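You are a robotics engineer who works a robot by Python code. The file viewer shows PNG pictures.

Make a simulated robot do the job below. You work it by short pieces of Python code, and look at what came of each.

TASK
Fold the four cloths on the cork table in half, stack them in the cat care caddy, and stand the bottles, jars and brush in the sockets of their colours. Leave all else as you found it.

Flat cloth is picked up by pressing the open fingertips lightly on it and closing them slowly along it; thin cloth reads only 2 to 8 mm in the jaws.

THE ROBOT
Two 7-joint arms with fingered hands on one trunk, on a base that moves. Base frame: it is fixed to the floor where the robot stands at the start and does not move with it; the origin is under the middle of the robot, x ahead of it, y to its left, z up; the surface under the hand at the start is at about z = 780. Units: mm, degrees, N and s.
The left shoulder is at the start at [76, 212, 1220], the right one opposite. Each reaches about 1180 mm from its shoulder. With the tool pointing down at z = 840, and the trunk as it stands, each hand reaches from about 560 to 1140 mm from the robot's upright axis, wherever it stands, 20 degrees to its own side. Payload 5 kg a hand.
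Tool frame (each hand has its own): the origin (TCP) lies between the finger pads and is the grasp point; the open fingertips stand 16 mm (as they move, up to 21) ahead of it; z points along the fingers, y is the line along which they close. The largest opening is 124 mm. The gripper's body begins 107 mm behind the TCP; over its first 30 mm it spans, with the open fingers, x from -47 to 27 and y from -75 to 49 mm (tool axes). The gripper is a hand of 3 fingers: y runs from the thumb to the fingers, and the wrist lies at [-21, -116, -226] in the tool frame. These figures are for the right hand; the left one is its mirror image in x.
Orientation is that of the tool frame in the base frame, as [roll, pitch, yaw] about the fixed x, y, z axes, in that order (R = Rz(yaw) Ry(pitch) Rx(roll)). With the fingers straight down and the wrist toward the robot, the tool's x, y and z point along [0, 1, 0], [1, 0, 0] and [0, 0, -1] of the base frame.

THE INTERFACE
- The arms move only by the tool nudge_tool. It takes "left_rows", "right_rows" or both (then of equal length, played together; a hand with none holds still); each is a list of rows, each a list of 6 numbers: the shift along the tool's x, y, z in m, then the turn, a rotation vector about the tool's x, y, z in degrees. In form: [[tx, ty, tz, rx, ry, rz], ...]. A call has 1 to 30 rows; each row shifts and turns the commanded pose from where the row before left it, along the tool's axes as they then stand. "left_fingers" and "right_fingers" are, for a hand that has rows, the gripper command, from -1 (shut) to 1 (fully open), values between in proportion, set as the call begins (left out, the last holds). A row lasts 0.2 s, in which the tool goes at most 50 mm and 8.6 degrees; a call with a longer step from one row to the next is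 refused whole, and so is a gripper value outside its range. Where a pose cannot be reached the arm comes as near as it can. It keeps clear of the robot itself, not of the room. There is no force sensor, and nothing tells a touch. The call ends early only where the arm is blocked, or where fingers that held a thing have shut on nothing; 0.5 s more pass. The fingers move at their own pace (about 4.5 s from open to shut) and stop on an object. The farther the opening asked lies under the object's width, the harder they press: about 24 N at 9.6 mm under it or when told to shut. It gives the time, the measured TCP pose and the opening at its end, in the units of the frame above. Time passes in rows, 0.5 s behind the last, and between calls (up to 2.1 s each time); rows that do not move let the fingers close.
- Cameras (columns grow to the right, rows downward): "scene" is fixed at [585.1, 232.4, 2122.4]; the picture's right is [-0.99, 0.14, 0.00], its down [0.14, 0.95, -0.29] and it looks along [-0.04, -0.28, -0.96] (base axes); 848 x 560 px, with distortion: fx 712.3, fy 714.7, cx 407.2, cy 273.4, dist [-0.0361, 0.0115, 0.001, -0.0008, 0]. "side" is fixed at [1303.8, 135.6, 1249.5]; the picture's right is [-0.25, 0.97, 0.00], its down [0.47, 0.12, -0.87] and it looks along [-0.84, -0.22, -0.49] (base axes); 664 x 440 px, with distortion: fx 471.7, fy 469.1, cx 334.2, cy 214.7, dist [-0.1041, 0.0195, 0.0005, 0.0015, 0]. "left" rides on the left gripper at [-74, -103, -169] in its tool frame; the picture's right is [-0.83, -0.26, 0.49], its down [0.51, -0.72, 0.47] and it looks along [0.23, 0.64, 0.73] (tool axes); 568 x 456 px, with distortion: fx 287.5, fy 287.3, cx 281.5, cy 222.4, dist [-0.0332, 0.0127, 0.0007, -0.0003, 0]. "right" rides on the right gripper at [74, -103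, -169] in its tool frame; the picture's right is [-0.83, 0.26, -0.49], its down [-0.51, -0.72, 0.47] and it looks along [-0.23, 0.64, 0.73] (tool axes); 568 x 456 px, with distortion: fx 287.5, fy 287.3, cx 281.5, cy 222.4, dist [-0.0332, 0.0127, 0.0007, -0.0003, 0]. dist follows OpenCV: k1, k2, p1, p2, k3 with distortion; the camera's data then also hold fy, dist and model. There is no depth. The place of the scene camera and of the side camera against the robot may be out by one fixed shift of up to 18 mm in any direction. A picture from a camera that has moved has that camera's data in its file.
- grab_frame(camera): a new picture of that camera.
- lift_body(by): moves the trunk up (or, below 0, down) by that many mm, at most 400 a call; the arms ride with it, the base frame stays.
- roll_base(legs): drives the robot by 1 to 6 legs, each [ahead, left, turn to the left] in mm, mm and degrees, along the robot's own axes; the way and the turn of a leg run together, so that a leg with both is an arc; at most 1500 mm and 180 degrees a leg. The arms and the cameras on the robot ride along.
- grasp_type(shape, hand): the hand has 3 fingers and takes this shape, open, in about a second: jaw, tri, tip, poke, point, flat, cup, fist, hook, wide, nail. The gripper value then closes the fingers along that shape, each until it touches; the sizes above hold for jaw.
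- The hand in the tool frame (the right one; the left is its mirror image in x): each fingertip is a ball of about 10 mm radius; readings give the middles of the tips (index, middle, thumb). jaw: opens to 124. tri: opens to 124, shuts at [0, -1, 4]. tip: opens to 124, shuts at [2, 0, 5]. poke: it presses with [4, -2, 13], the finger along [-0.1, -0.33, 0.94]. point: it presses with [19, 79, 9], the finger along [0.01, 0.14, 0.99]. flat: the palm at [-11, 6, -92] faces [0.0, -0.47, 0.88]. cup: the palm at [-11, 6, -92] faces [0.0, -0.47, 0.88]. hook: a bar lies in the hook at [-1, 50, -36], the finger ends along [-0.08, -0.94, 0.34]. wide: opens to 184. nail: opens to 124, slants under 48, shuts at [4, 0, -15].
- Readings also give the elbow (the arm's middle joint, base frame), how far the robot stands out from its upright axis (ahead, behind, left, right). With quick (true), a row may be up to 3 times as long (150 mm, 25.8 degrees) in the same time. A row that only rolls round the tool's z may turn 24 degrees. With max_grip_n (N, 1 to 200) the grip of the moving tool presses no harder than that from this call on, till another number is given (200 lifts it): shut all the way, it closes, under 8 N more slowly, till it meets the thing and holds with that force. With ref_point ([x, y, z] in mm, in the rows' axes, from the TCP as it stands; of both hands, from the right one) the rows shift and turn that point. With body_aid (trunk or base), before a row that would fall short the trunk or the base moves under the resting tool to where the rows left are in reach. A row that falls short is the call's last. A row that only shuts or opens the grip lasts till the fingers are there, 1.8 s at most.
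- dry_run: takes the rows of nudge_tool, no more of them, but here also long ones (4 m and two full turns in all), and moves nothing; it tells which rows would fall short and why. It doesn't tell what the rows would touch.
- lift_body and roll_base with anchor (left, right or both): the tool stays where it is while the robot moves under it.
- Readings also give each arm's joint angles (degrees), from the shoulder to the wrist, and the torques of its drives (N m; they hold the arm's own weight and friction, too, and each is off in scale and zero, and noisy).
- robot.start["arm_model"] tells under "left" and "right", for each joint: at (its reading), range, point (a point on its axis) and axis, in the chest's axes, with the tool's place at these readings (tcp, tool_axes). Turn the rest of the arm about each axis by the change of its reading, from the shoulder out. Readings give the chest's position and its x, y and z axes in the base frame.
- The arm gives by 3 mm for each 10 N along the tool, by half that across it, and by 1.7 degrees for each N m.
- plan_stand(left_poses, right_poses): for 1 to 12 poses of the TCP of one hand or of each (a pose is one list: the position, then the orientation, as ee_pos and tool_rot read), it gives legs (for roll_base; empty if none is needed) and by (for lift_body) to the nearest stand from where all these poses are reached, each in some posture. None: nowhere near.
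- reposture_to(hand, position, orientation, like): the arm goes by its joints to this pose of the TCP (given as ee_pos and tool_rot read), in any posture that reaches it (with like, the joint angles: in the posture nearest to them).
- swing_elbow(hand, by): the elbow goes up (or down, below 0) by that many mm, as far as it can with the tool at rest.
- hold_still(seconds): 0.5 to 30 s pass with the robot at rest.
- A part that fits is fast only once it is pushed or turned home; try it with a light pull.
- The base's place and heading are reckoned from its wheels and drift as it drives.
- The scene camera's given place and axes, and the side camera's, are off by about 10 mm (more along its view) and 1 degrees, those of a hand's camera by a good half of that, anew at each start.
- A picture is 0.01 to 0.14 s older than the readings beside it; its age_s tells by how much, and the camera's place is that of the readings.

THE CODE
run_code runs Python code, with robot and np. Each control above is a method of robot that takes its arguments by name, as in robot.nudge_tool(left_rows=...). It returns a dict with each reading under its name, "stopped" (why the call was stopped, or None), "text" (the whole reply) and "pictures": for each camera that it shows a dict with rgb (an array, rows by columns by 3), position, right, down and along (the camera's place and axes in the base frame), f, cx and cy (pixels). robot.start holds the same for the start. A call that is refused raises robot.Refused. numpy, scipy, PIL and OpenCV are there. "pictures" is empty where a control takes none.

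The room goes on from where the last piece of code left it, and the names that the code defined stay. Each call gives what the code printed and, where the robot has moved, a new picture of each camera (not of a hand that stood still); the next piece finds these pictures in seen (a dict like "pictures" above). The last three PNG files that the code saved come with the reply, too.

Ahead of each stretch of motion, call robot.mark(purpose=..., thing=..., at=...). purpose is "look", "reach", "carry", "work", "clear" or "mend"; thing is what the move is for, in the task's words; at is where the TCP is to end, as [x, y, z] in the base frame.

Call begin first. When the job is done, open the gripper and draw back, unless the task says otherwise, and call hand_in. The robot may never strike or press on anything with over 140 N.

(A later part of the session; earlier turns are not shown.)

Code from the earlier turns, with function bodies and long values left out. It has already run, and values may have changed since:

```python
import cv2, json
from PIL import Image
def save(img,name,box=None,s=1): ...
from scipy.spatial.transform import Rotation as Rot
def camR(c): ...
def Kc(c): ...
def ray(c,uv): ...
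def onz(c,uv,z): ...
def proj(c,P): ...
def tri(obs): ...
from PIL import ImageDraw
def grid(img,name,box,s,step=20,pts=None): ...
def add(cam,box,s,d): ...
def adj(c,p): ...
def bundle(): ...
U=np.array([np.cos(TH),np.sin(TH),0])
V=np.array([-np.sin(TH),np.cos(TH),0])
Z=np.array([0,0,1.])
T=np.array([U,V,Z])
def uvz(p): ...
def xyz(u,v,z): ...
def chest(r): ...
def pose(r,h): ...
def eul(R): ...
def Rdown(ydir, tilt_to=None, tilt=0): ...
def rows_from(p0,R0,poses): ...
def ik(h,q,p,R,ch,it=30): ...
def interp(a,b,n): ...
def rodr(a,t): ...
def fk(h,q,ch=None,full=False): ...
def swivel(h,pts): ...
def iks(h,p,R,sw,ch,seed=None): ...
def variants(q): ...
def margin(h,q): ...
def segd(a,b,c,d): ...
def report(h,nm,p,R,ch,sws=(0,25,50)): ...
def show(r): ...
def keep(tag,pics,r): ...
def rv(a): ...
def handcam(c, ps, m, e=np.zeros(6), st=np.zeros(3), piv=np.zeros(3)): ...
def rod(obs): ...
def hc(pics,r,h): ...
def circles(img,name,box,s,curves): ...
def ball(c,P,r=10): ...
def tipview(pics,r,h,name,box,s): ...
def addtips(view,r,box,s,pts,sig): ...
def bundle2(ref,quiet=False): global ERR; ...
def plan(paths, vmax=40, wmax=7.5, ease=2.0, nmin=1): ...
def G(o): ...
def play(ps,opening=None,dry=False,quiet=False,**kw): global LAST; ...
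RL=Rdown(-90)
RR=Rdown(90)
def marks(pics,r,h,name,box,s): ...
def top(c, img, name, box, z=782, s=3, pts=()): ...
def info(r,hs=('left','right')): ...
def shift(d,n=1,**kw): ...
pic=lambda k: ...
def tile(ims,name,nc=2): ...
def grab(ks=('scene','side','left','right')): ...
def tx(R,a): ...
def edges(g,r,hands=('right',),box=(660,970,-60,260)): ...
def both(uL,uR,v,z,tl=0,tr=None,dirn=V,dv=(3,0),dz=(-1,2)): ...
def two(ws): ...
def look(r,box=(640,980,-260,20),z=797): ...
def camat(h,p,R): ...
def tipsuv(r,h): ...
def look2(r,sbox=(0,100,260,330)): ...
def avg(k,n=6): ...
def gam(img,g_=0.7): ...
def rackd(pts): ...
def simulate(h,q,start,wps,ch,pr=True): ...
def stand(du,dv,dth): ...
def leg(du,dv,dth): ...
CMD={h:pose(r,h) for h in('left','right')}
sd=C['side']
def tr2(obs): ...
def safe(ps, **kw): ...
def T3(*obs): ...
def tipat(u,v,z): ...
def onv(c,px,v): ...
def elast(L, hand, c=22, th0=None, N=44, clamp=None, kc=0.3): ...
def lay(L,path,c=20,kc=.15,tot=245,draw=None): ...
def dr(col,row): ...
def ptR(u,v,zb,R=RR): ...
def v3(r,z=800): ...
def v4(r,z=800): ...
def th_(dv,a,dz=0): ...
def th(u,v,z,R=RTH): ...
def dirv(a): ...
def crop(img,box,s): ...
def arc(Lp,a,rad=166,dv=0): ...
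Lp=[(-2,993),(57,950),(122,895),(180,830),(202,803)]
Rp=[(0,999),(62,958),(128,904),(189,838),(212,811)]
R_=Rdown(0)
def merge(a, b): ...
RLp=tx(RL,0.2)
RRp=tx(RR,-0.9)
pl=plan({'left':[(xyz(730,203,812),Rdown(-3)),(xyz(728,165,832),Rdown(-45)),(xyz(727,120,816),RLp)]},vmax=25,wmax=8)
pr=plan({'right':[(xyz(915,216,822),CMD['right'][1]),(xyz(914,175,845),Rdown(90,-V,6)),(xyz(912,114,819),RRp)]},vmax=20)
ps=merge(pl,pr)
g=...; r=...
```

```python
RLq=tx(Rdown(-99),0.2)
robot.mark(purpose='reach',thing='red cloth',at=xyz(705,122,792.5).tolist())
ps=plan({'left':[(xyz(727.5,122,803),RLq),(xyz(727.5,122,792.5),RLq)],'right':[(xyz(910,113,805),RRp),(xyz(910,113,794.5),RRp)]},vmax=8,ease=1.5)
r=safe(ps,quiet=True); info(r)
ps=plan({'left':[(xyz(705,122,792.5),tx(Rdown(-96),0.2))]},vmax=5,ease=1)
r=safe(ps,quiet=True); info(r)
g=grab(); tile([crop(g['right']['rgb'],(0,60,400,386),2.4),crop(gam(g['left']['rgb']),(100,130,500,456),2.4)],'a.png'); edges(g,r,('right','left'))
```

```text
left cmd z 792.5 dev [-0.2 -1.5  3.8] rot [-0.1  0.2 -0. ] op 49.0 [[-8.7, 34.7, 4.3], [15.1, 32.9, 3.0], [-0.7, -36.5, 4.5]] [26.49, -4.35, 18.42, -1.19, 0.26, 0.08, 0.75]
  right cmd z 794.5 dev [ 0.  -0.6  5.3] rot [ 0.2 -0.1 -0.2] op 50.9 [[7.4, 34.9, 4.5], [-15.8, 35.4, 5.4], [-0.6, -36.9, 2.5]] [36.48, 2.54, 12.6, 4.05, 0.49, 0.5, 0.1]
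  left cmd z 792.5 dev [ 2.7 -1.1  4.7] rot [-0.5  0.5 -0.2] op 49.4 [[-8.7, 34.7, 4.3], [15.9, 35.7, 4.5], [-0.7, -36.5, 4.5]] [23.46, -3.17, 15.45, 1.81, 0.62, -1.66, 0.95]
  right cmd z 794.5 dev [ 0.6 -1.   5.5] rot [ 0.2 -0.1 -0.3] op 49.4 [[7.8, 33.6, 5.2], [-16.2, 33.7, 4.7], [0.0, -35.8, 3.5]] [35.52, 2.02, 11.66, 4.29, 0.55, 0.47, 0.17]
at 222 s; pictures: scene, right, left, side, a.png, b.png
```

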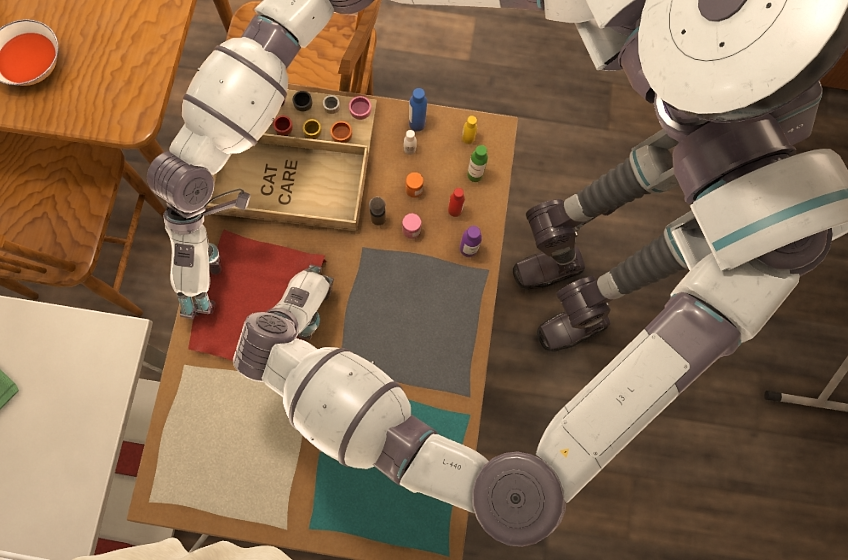

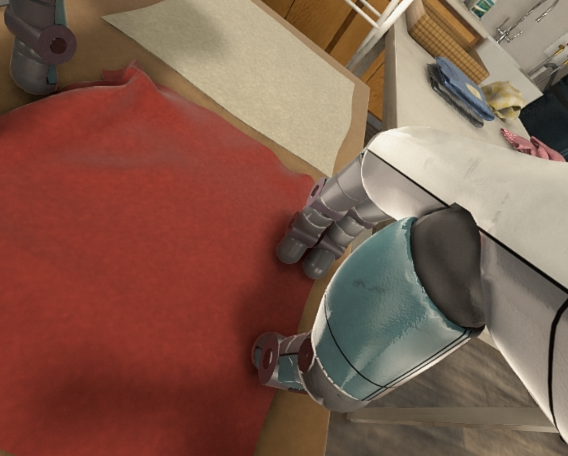

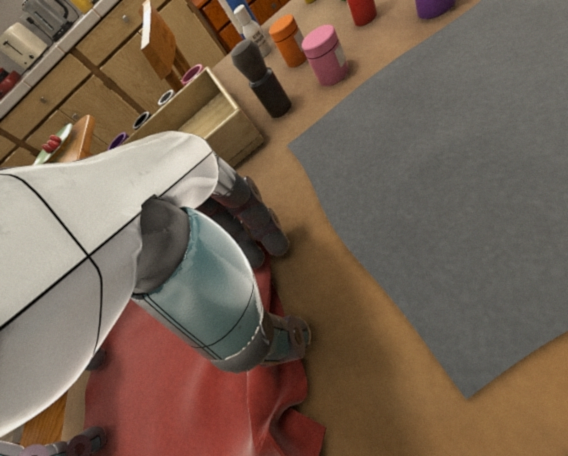

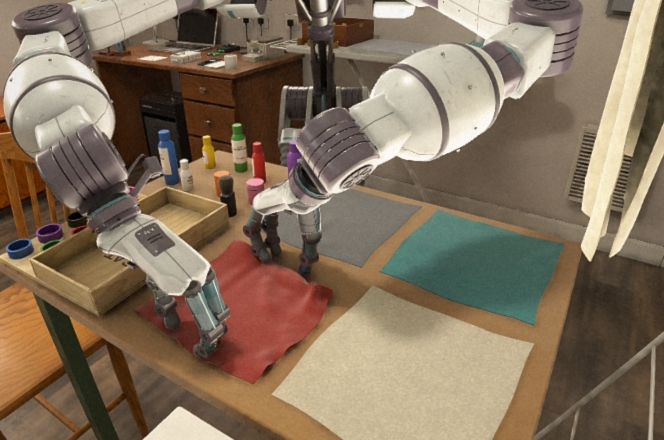

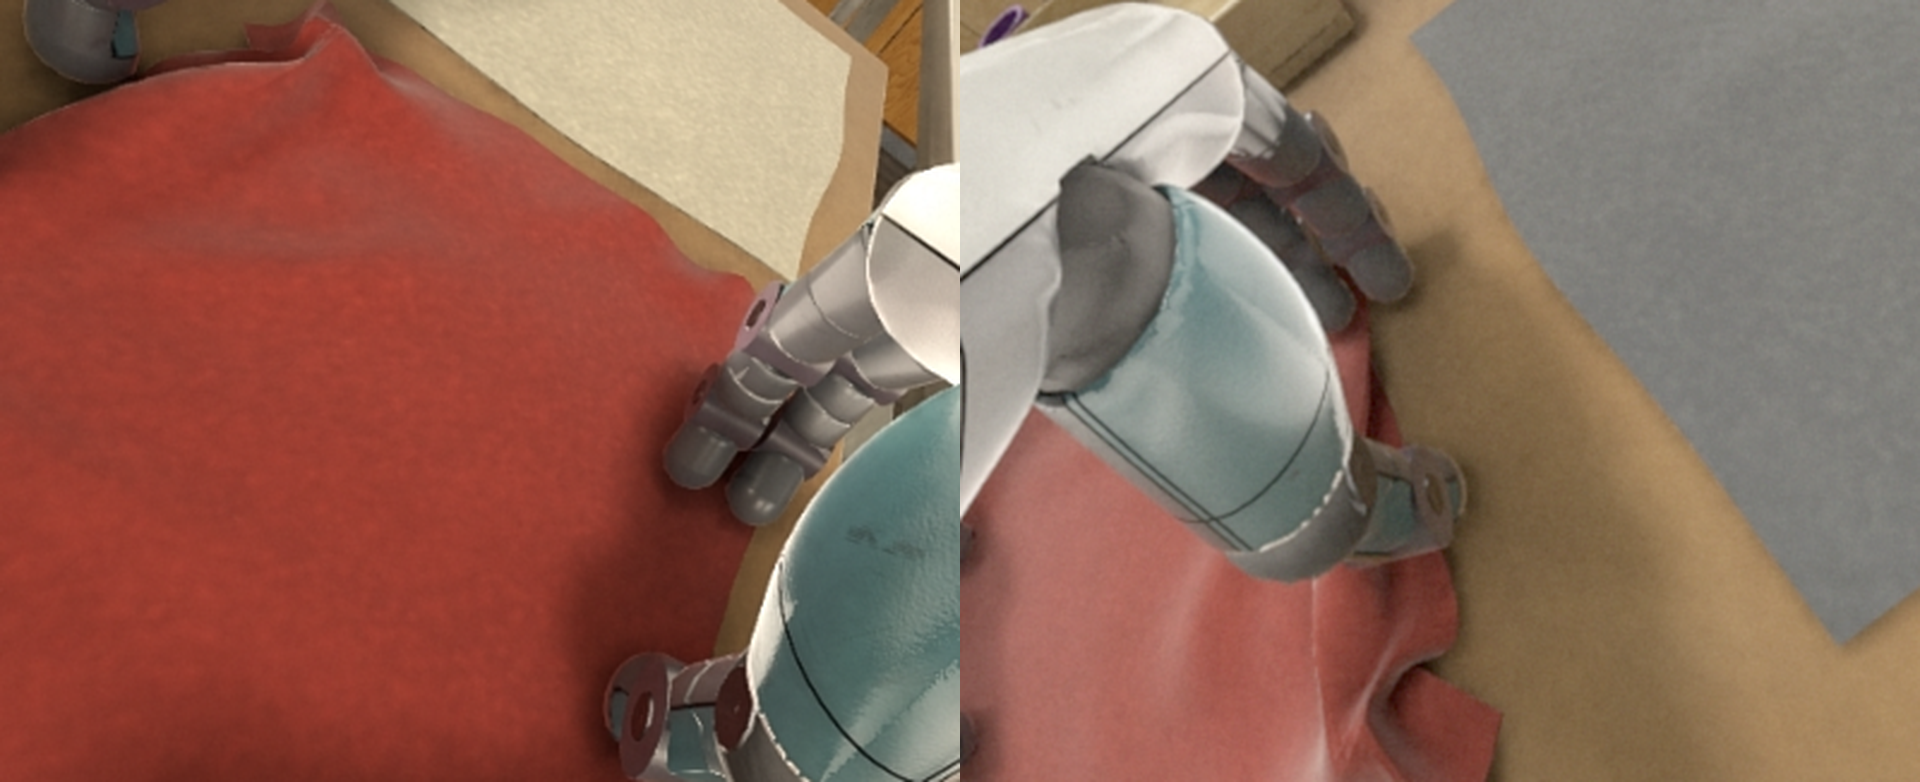

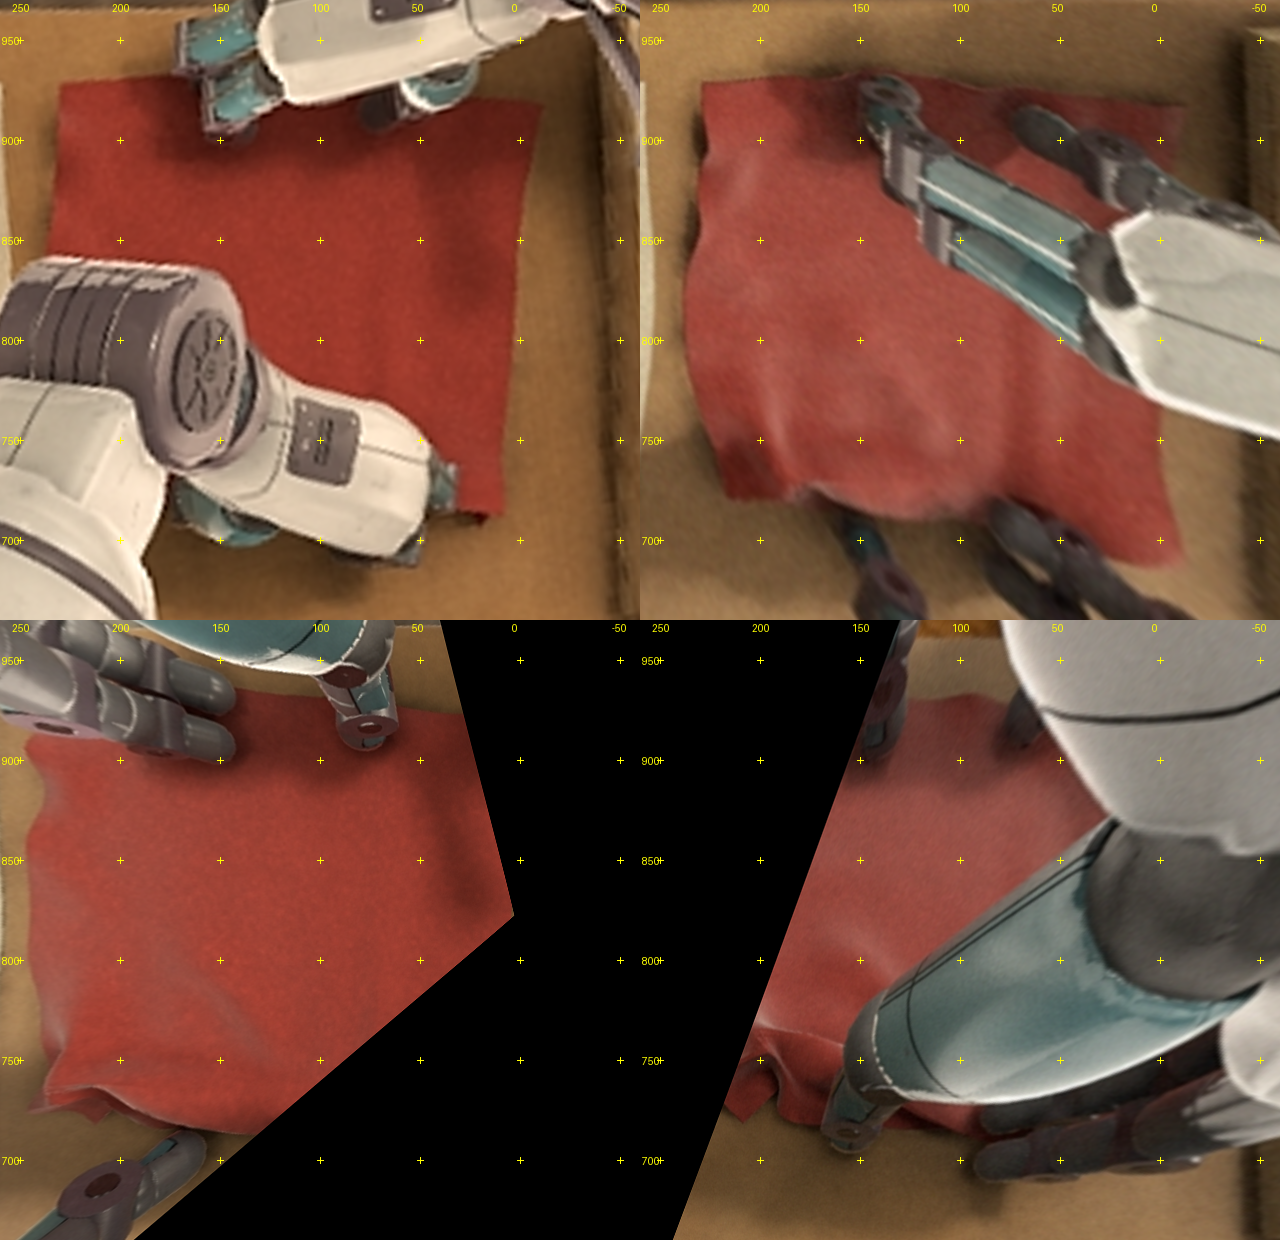

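```python
robot.mark(purpose='work',thing='red cloth',at=xyz(943,112,803).tolist())
pl=plan({'left':[(xyz(708,123,812),CMD['left'][1]),(xyz(730,127,818),RLp)]},vmax=10)
ps=merge(pl,{'right':[CMD['right']]*11})
r=safe(ps,opening={'right':0},quiet=True); info(r)
ps=plan({'right':[(xyz(915,113,802),RRp),(xyz(943,112,804),RRp)]},vmax=9,ease=1)
r=safe(ps,quiet=True); info(r)
g=grab(); tile([crop(g['right']['rgb'],(0,60,400,386),2.4),crop(gam(g['left']['rgb']),(100,130,500,456),2.4)],'a.png'); edges(g,r,('right','left'))
```

```text
left cmd z 818.0 dev [-0.4 -1.3  0.8] rot [-0.  -0.1 -0.1] op 49.8 [[-8.7, 34.7, 4.3], [14.7, 35.8, 5.1], [-0.7, -36.5, 4.5]] [29.24, -5.45, 21.67, -0.12, 1.01, -0.04, 0.61]
  right cmd z 794.5 dev [-1.  -0.4  3.1] rot [-0.2  0.2 -0.2] op 1.5 [[8.9, -0.5, 4.5], [-14.4, 6.7, 3.3], [-1.0, -8.7, 0.0]] [38.9, 4.19, 14.08, 2.65, -0.17, 1.12, -0.11]
  left cmd z 818.0 dev [-0.2 -1.   0.6] rot [-0.  -0.  -0.1] op 49.8 [[-8.7, 34.7, 4.3], [14.7, 35.8, 5.1], [-0.7, -36.5, 4.5]] [28.21, -4.89, 21.14, -0.52, 1.01, 0.16, 0.82]
  right cmd z 804.0 dev [ 0.5 -0.5  0.6] rot [-0.2  0.1 -0.2] op 0.0 [[7.7, -0.9, 4.1], [-14.4, 6.7, 3.3], [-4.1, -9.7, 1.3]] [43.04, 2.48, 15.63, 4.45, 0.76, 0.84, 0.13]
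at 227 s; pictures: scene, right, left, side, a.png, b.png
```

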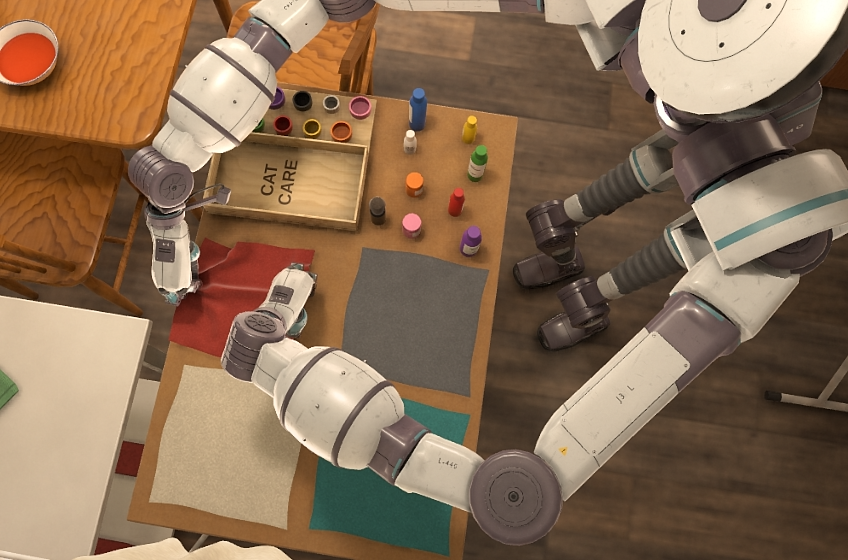

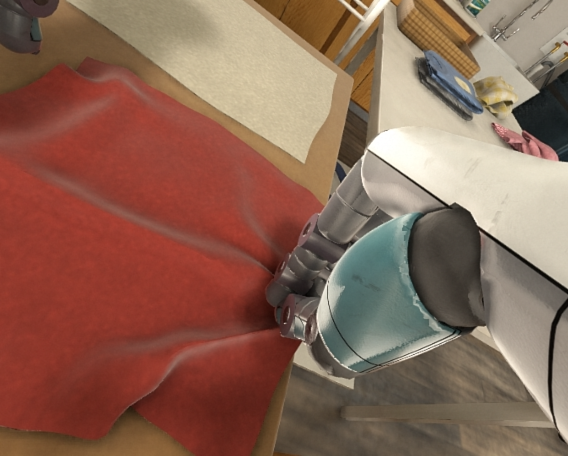

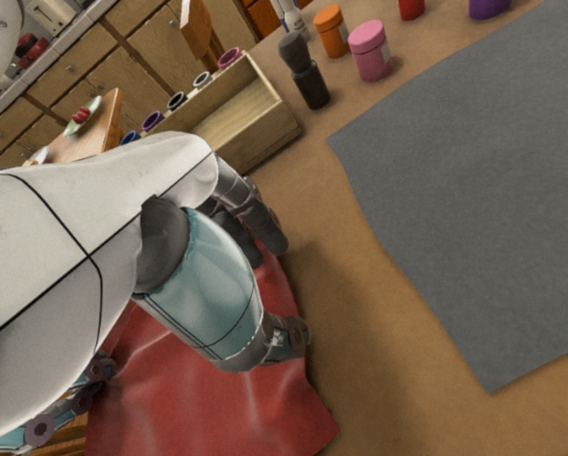

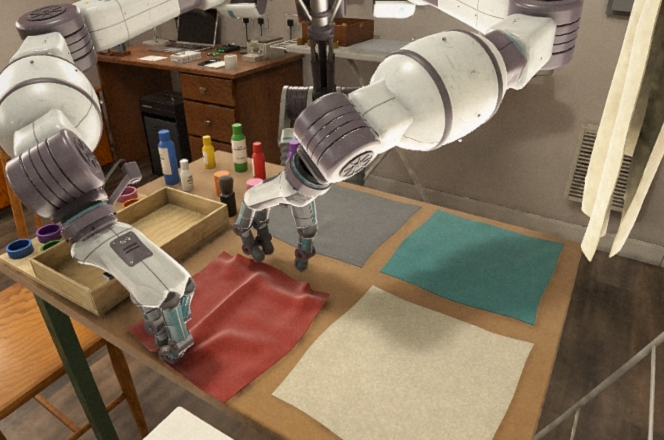

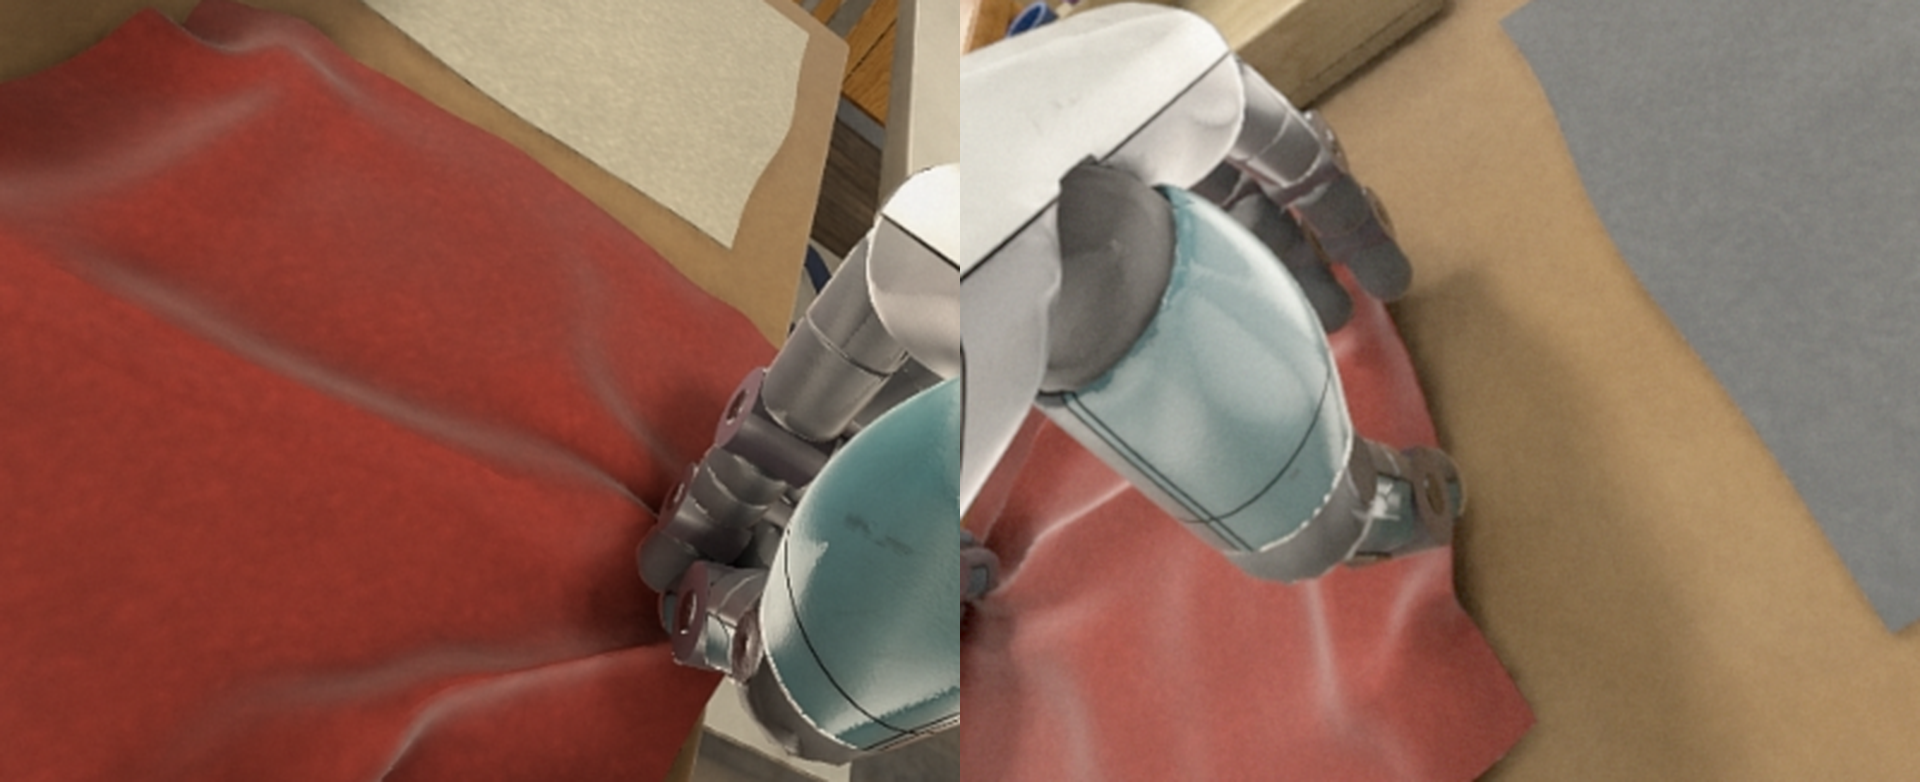

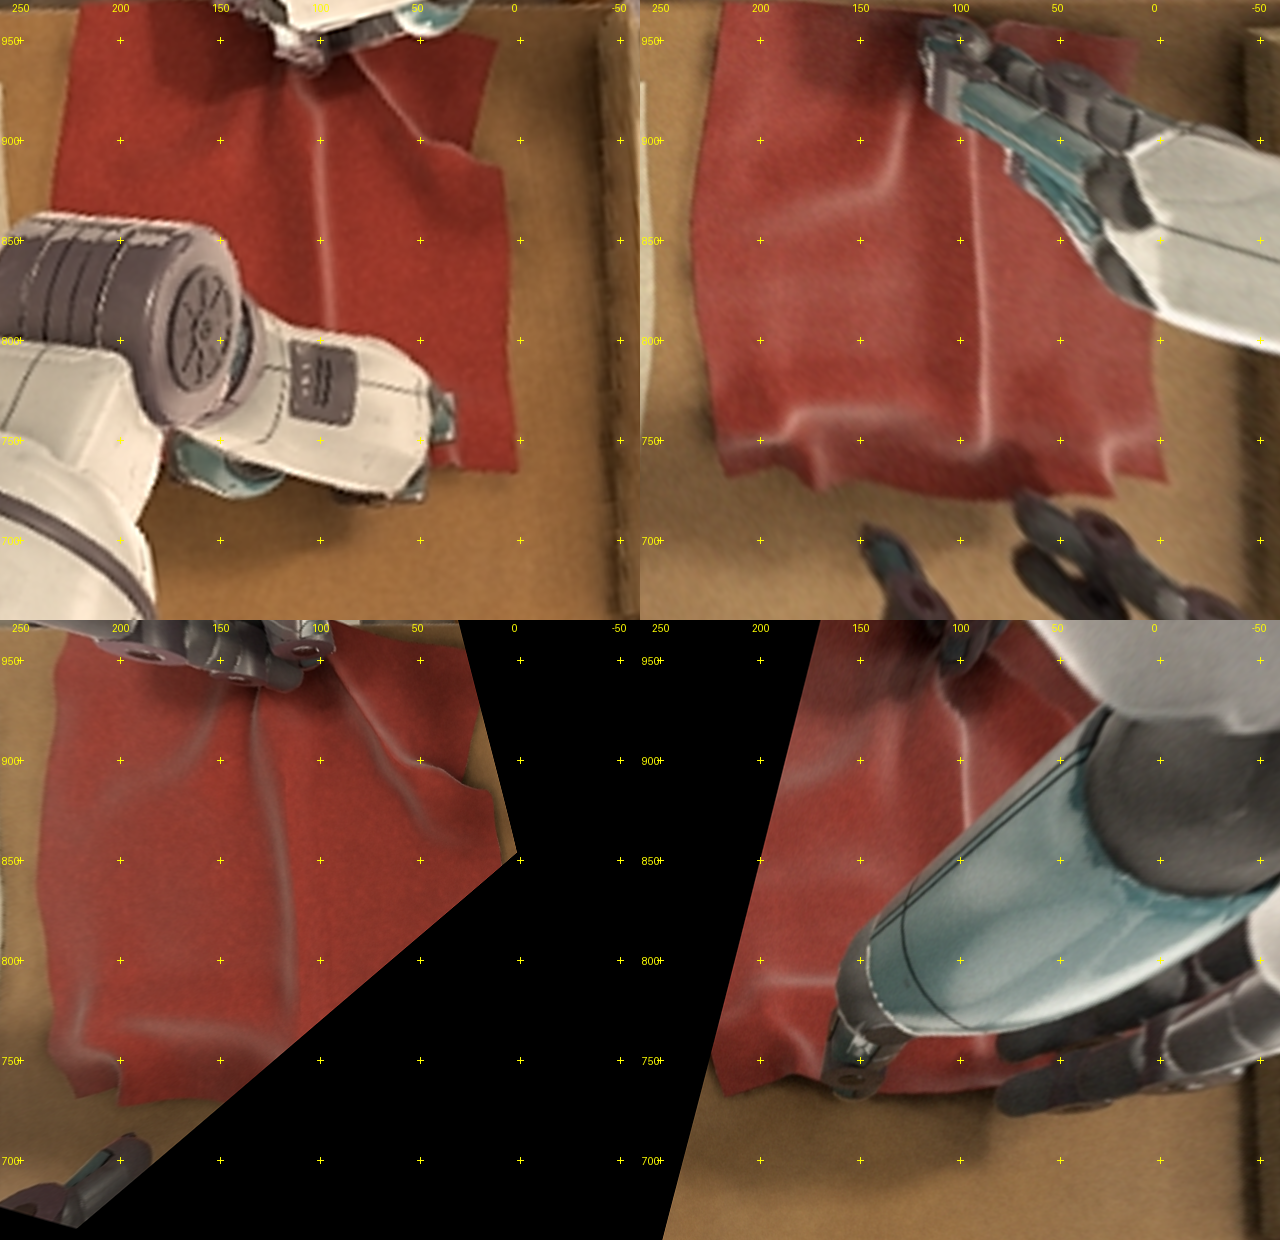

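```python
g={k:avg(k,6) for k in ('scene','side','left','right')}
cr=hc(g,r,'right'); cl=hc(g,r,'left')
def planeu(c,img,u,vr,zr,s=5):
    zz,vv=np.meshgrid(np.arange(zr[1],zr[0],-1/s),np.arange(vr[1],vr[0],-1/s),indexing='ij')
    P=np.stack([np.full_like(vv,u),vv,zz],-1).reshape(-1,3)@T
    m=proj(c,P).reshape(vv.shape+(2,)).astype(np.float32)
    im=Image.fromarray(cv2.remap(img,m[...,0],m[...,1],cv2.INTER_CUBIC)); d=ImageDraw.Draw(im)
    for v in range(int(np.ceil(vr[0]/20))*20,vr[1],20):
        d.text(((vr[1]-v)*s-8,2),str(v),fill=(255,255,0))
        for z in range(int(np.ceil(zr[0]/20))*20,zr[1],20):
            x,y=(vr[1]-v)*s,(zr[1]-z)*s; d.line([x-3,y,x+3,y],fill=(255,255,0)); d.line([x,y-3,x,y+3],fill=(255,255,0))
    return im
tile([planeu(sd,g['side']['rgb'],734,(-20,250),(765,820),6),planeu(cr,g['right']['rgb'],734,(-20,250),(765,820),6),planeu(cl,gam(g['left']['rgb']),734,(-20,250),(765,820),6)],'a.png',1)
save(g['side']['rgb'],'b.png',(200,230,350,330),10)
```

```text
at 227 s; pictures: a.png, b.png
```

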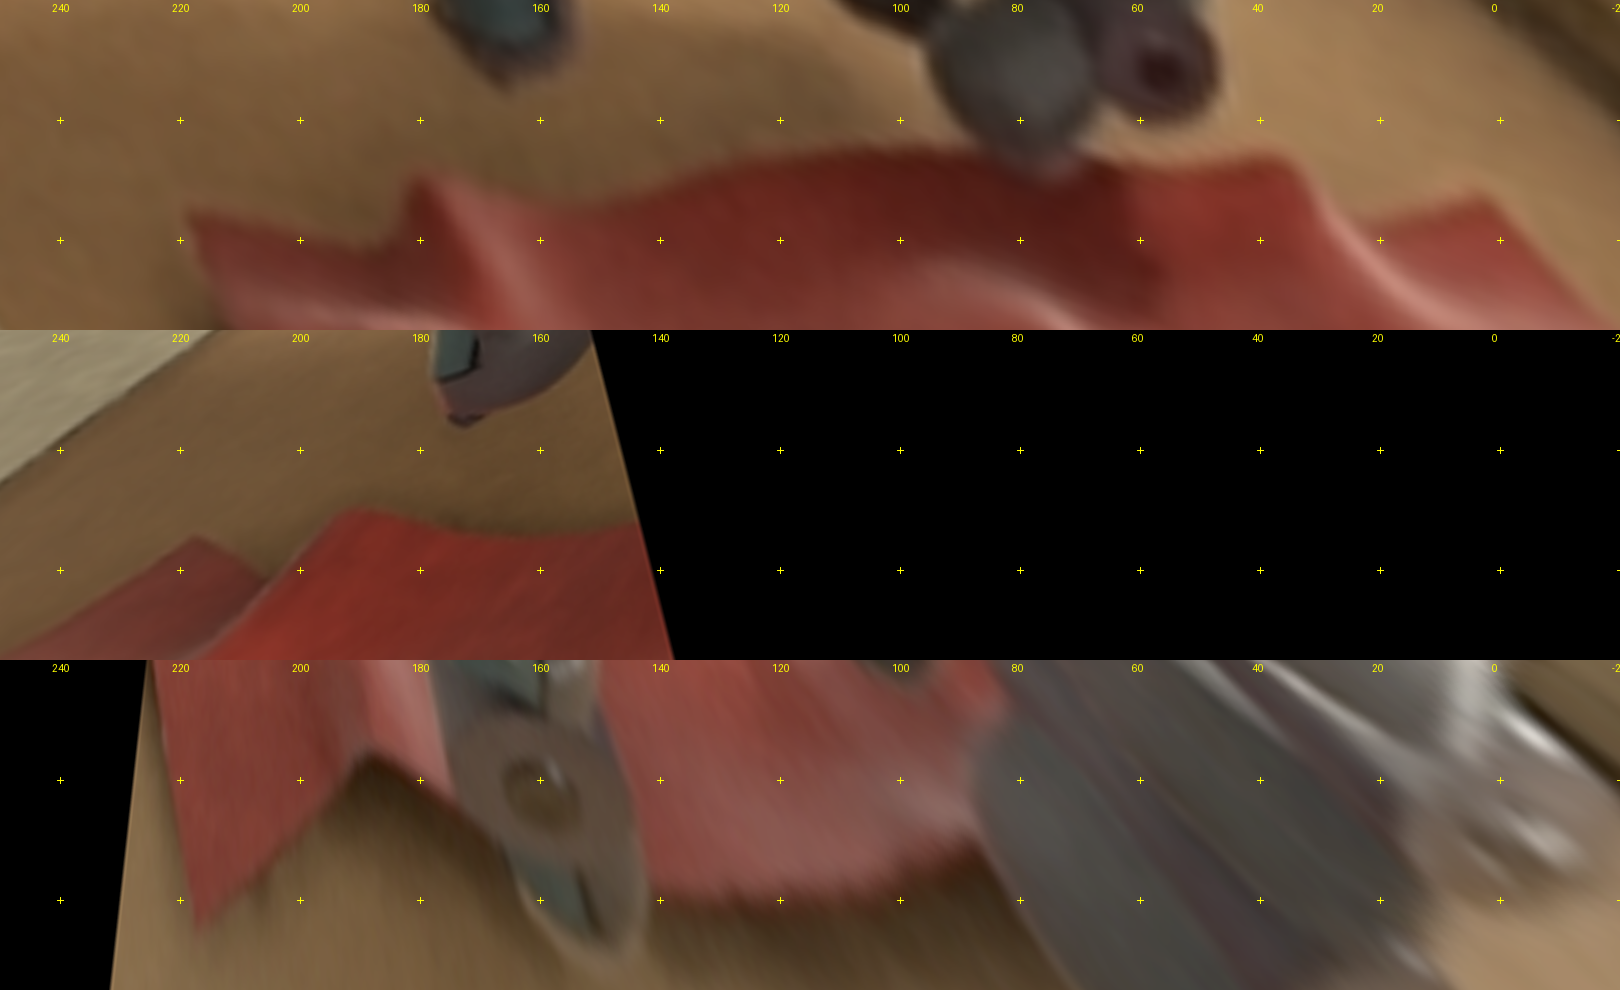

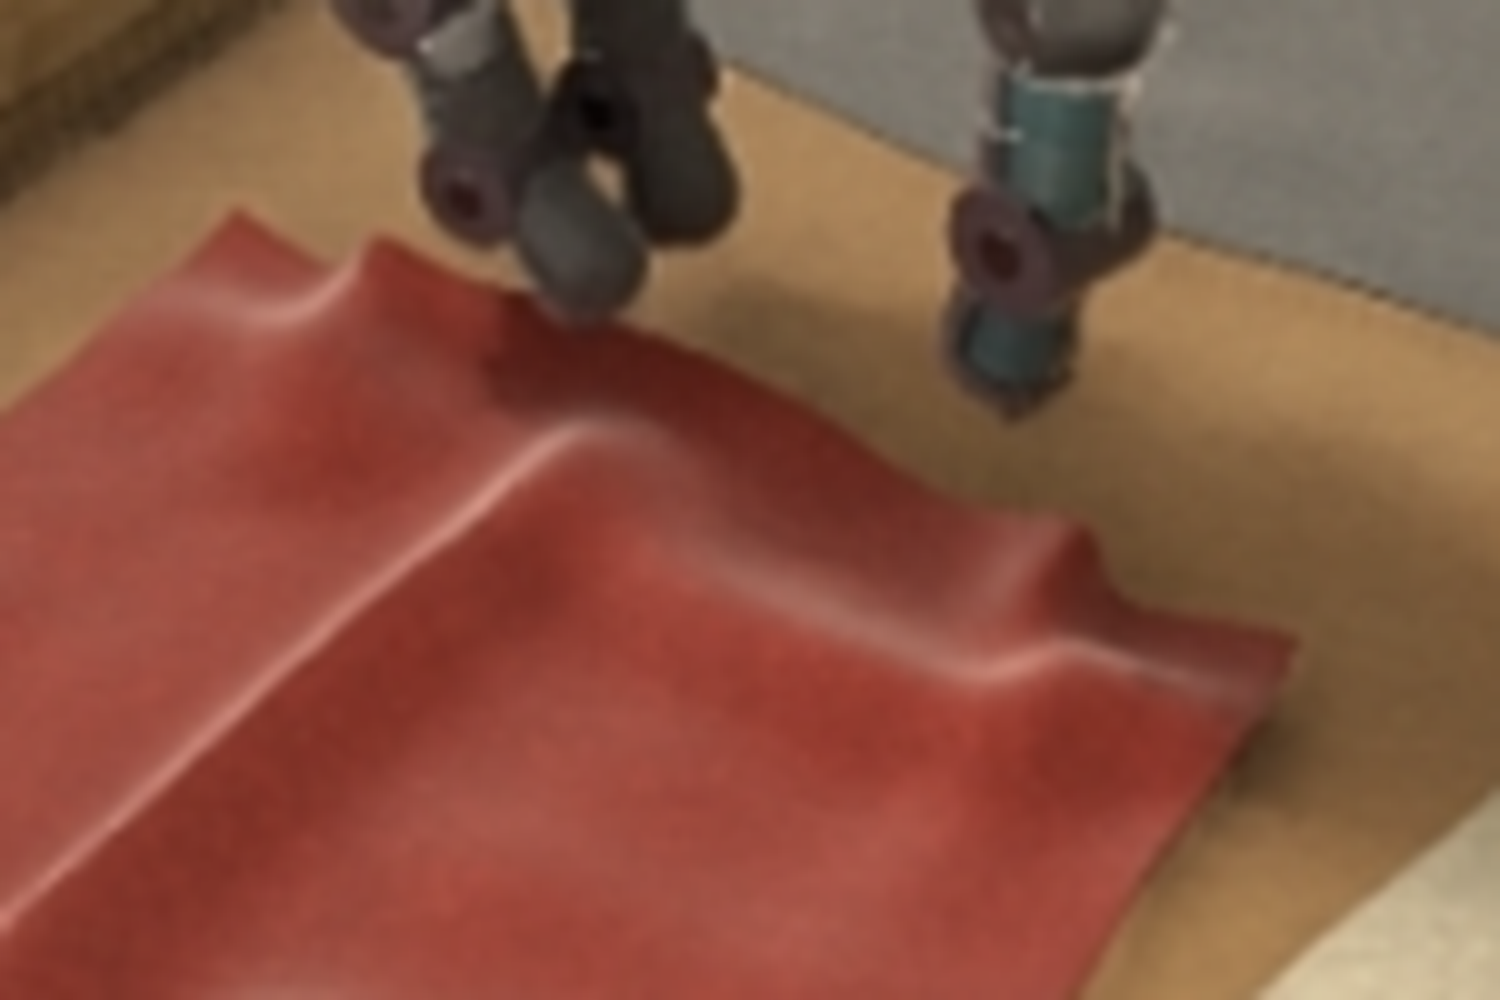

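```python
RLp=tx(RL,-0.1)
robot.mark(purpose='reach',thing='red cloth',at=xyz(754,111,792.5).tolist())
ps=plan({'left':[(xyz(752,112,812),RLp),(xyz(754,111,800),RLp),(xyz(754,111,792.5),RLp)]},vmax=10,ease=1.5)
r=safe(ps,quiet=True); info(r,('left',))
r=safe({'left':[CMD['left']]*11},opening={'left':0},quiet=True); info(r)
g=grab(); tile([crop(g['right']['rgb'],(0,0,400,326),2.4),crop(gam(g['left']['rgb']),(100,130,500,456),2.4)],'a.png'); edges(g,r,('right','left'))
```

```text
left cmd z 792.5 dev [ 0.1 -1.7  3.7] rot [-0.2 -0.1 -0.1] op 49.8 [[-8.7, 34.7, 4.3], [14.7, 35.8, 5.1], [-0.7, -36.5, 4.5]] [26.6, -3.95, 17.57, -0.71, 0.02, -0.17, 0.67]
  left cmd z 792.5 dev [ 1.1 -1.2  3.1] rot [ 0.1  0.1 -0.1] op 5.3 [[-8.9, 15.9, 3.7], [15.1, 2.2, 3.7], [-2.3, -5.2, -0.1]] [27.1, -5.23, 18.02, -0.92, 0.4, -0.61, 0.74]
  right cmd z 804.0 dev [-0.2 -0.8  1.2] rot [-0.2  0.1 -0.2] op 0.0 [[7.7, -0.9, 4.1], [-14.4, 6.7, 3.3], [-4.1, -9.7, 1.3]] [44.0, 3.78, 15.55, 3.93, 0.56, 0.95, 0.17]
at 232 s; pictures: scene, left, side, a.png, b.png
```

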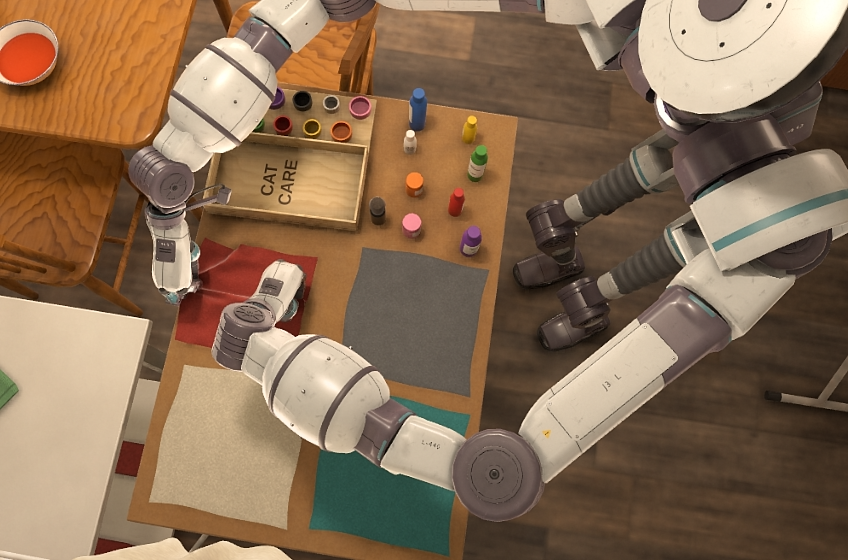

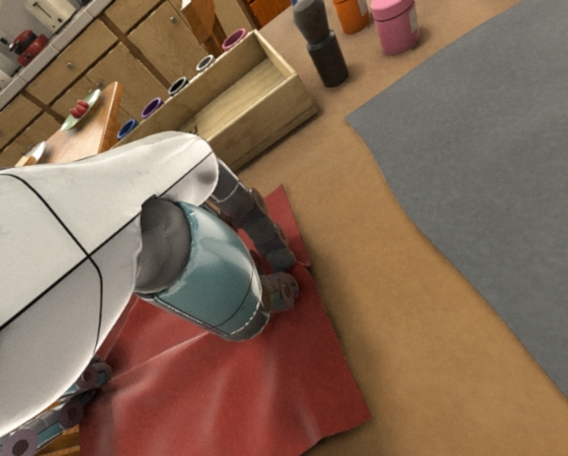

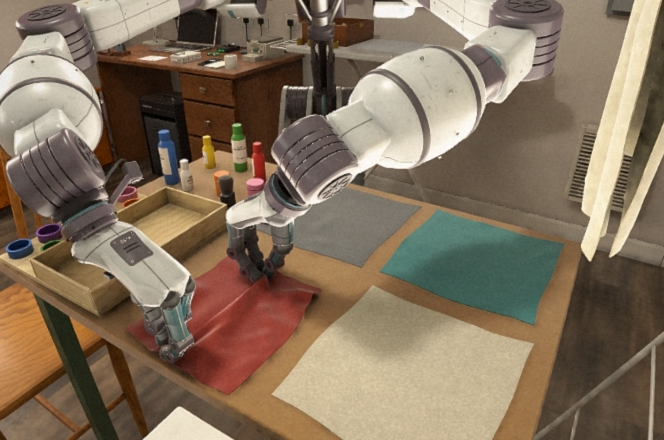

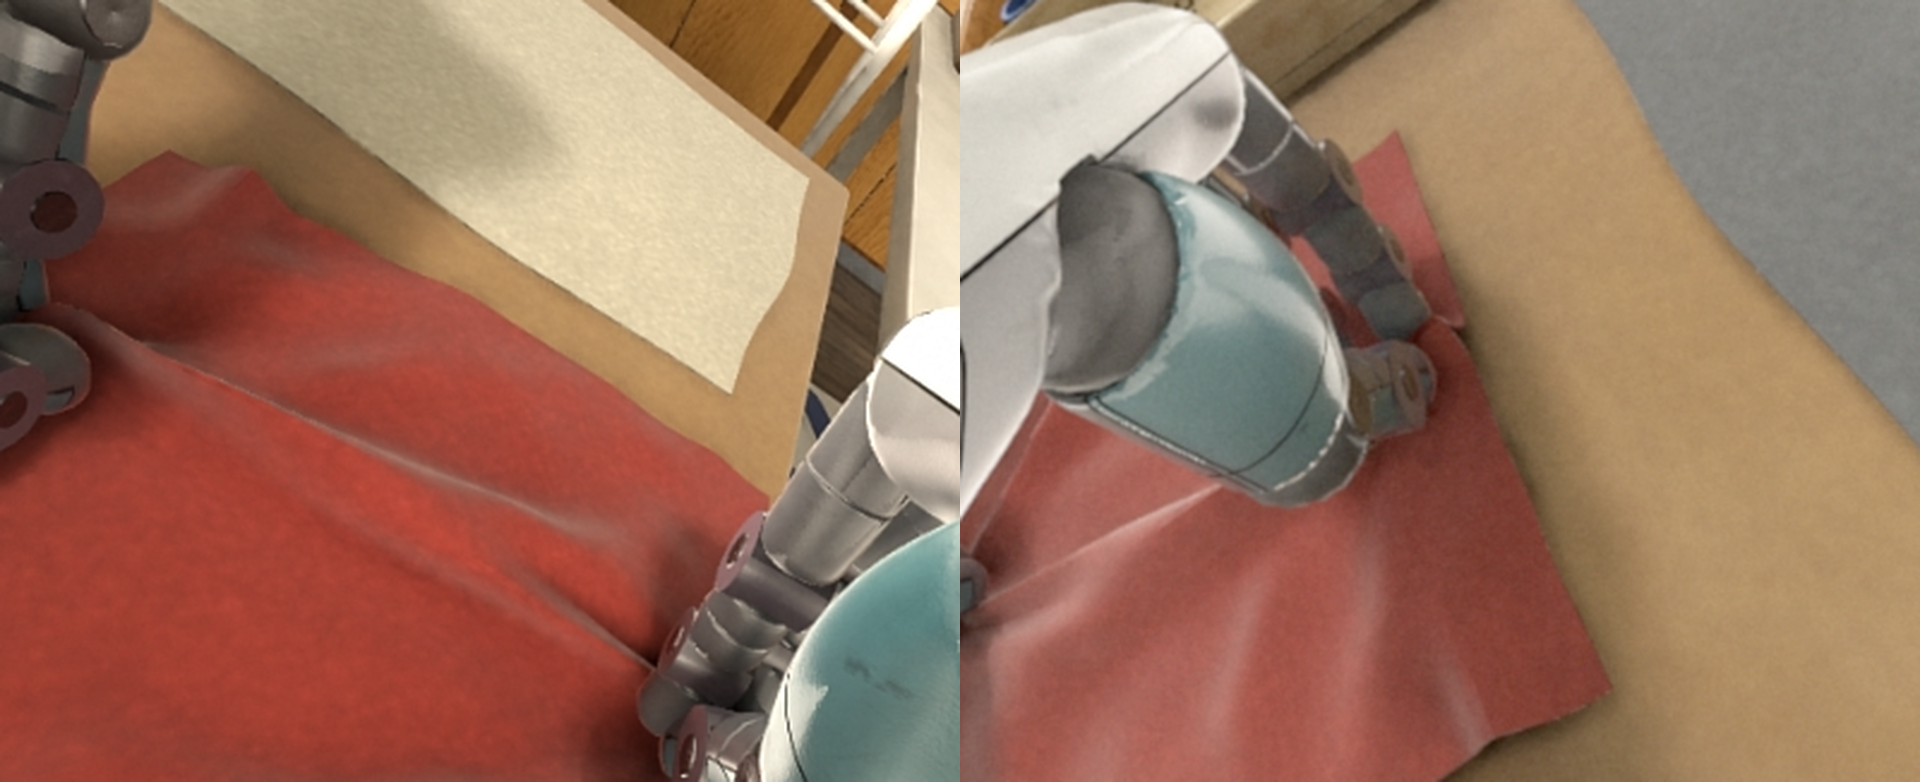

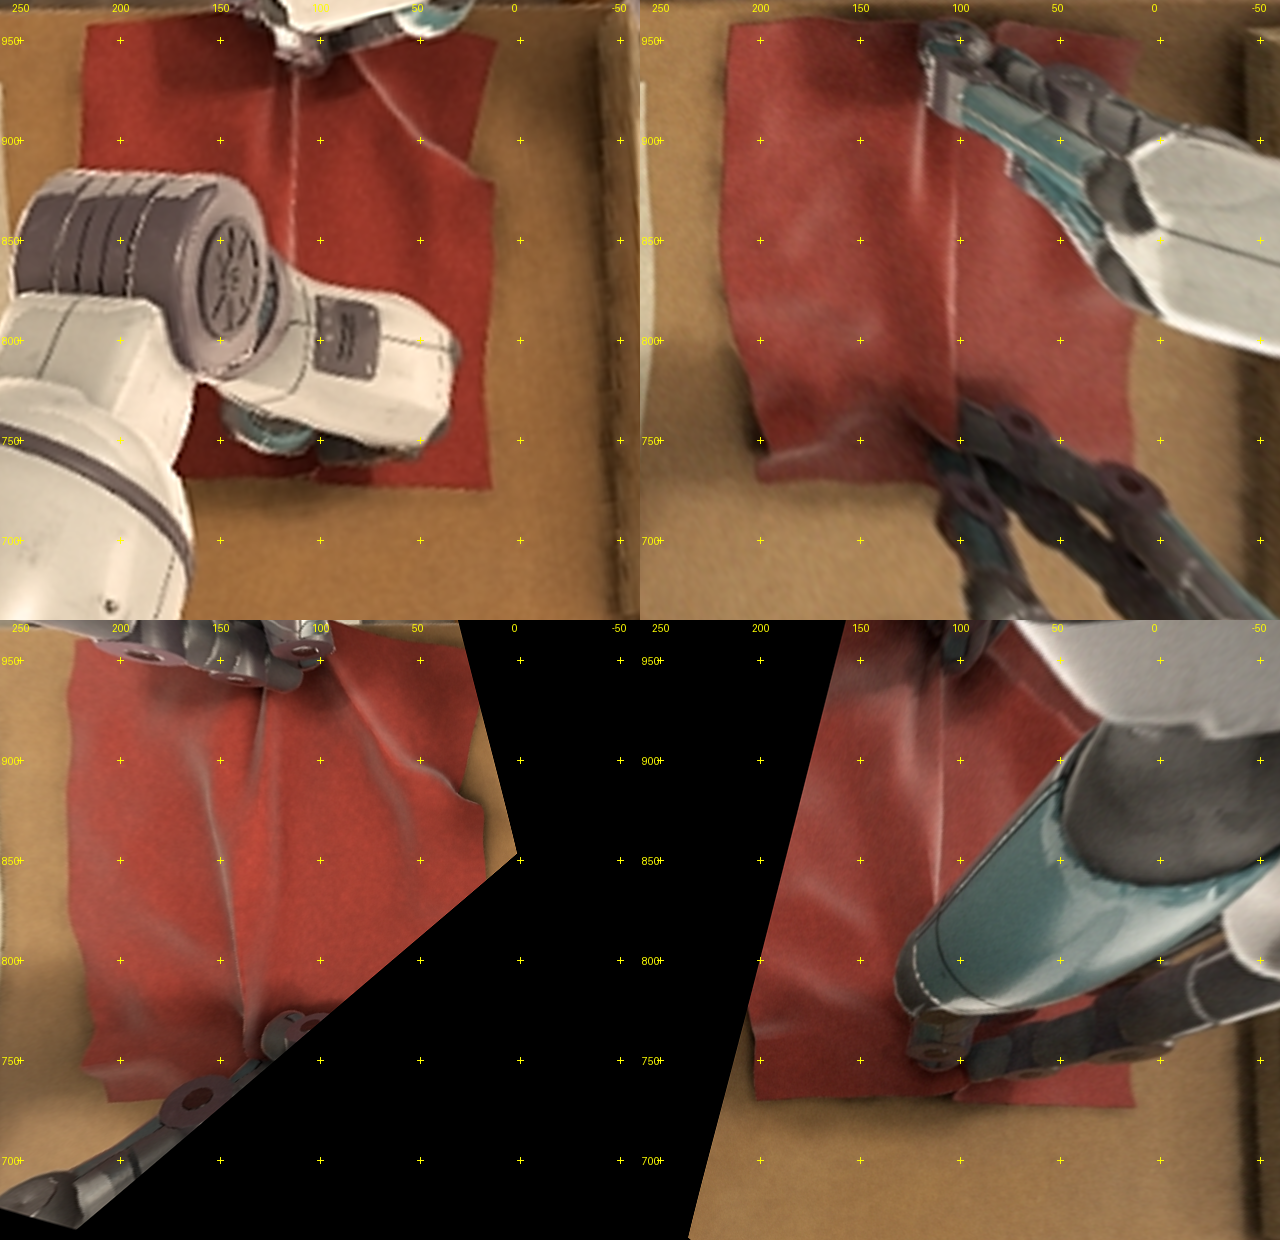

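```python
robot.mark(purpose='work',thing='red cloth',at=xyz(722,95,925).tolist())
ps=plan({'left':[(xyz(752,111,815),RLp),(xyz(746,110,890),RL),(xyz(725,100,925),RL)],'right':[(xyz(943,112,820),RRp),(xyz(940,112,893),RR),(xyz(920,106,928),RR)]},vmax=22)
r=safe(ps,quiet=True); info(r)
g=grab(); tile([crop(g['right']['rgb'],(0,60,400,456),2.2),crop(gam(g['left']['rgb']),(60,130,460,456),2.4)],'a.png'); save(g['side']['rgb'],'b.png',(90,160,330,380),6)
```

```text
left cmd z 925.0 dev [ 0.6 -0.4  0.4] rot [0. 0. 0.] op 1.5 [[-8.1, 15.2, 4.7], [15.7, 1.9, 5.2], [-3.1, -4.6, 1.4]] [28.4, -6.19, 21.62, -0.76, 1.39, -0.51, 0.87]
  right cmd z 928.0 dev [-0.4 -0.2  0.4] rot [ 0.2  0.3 -0.2] op 0.0 [[7.7, -1.1, 4.1], [-14.4, 6.7, 3.3], [-4.1, -9.7, 1.3]] [42.91, 2.07, 17.39, 1.24, 0.08, 1.23, -0.01]
at 235 s; pictures: scene, right, left, side, a.png, b.png
```

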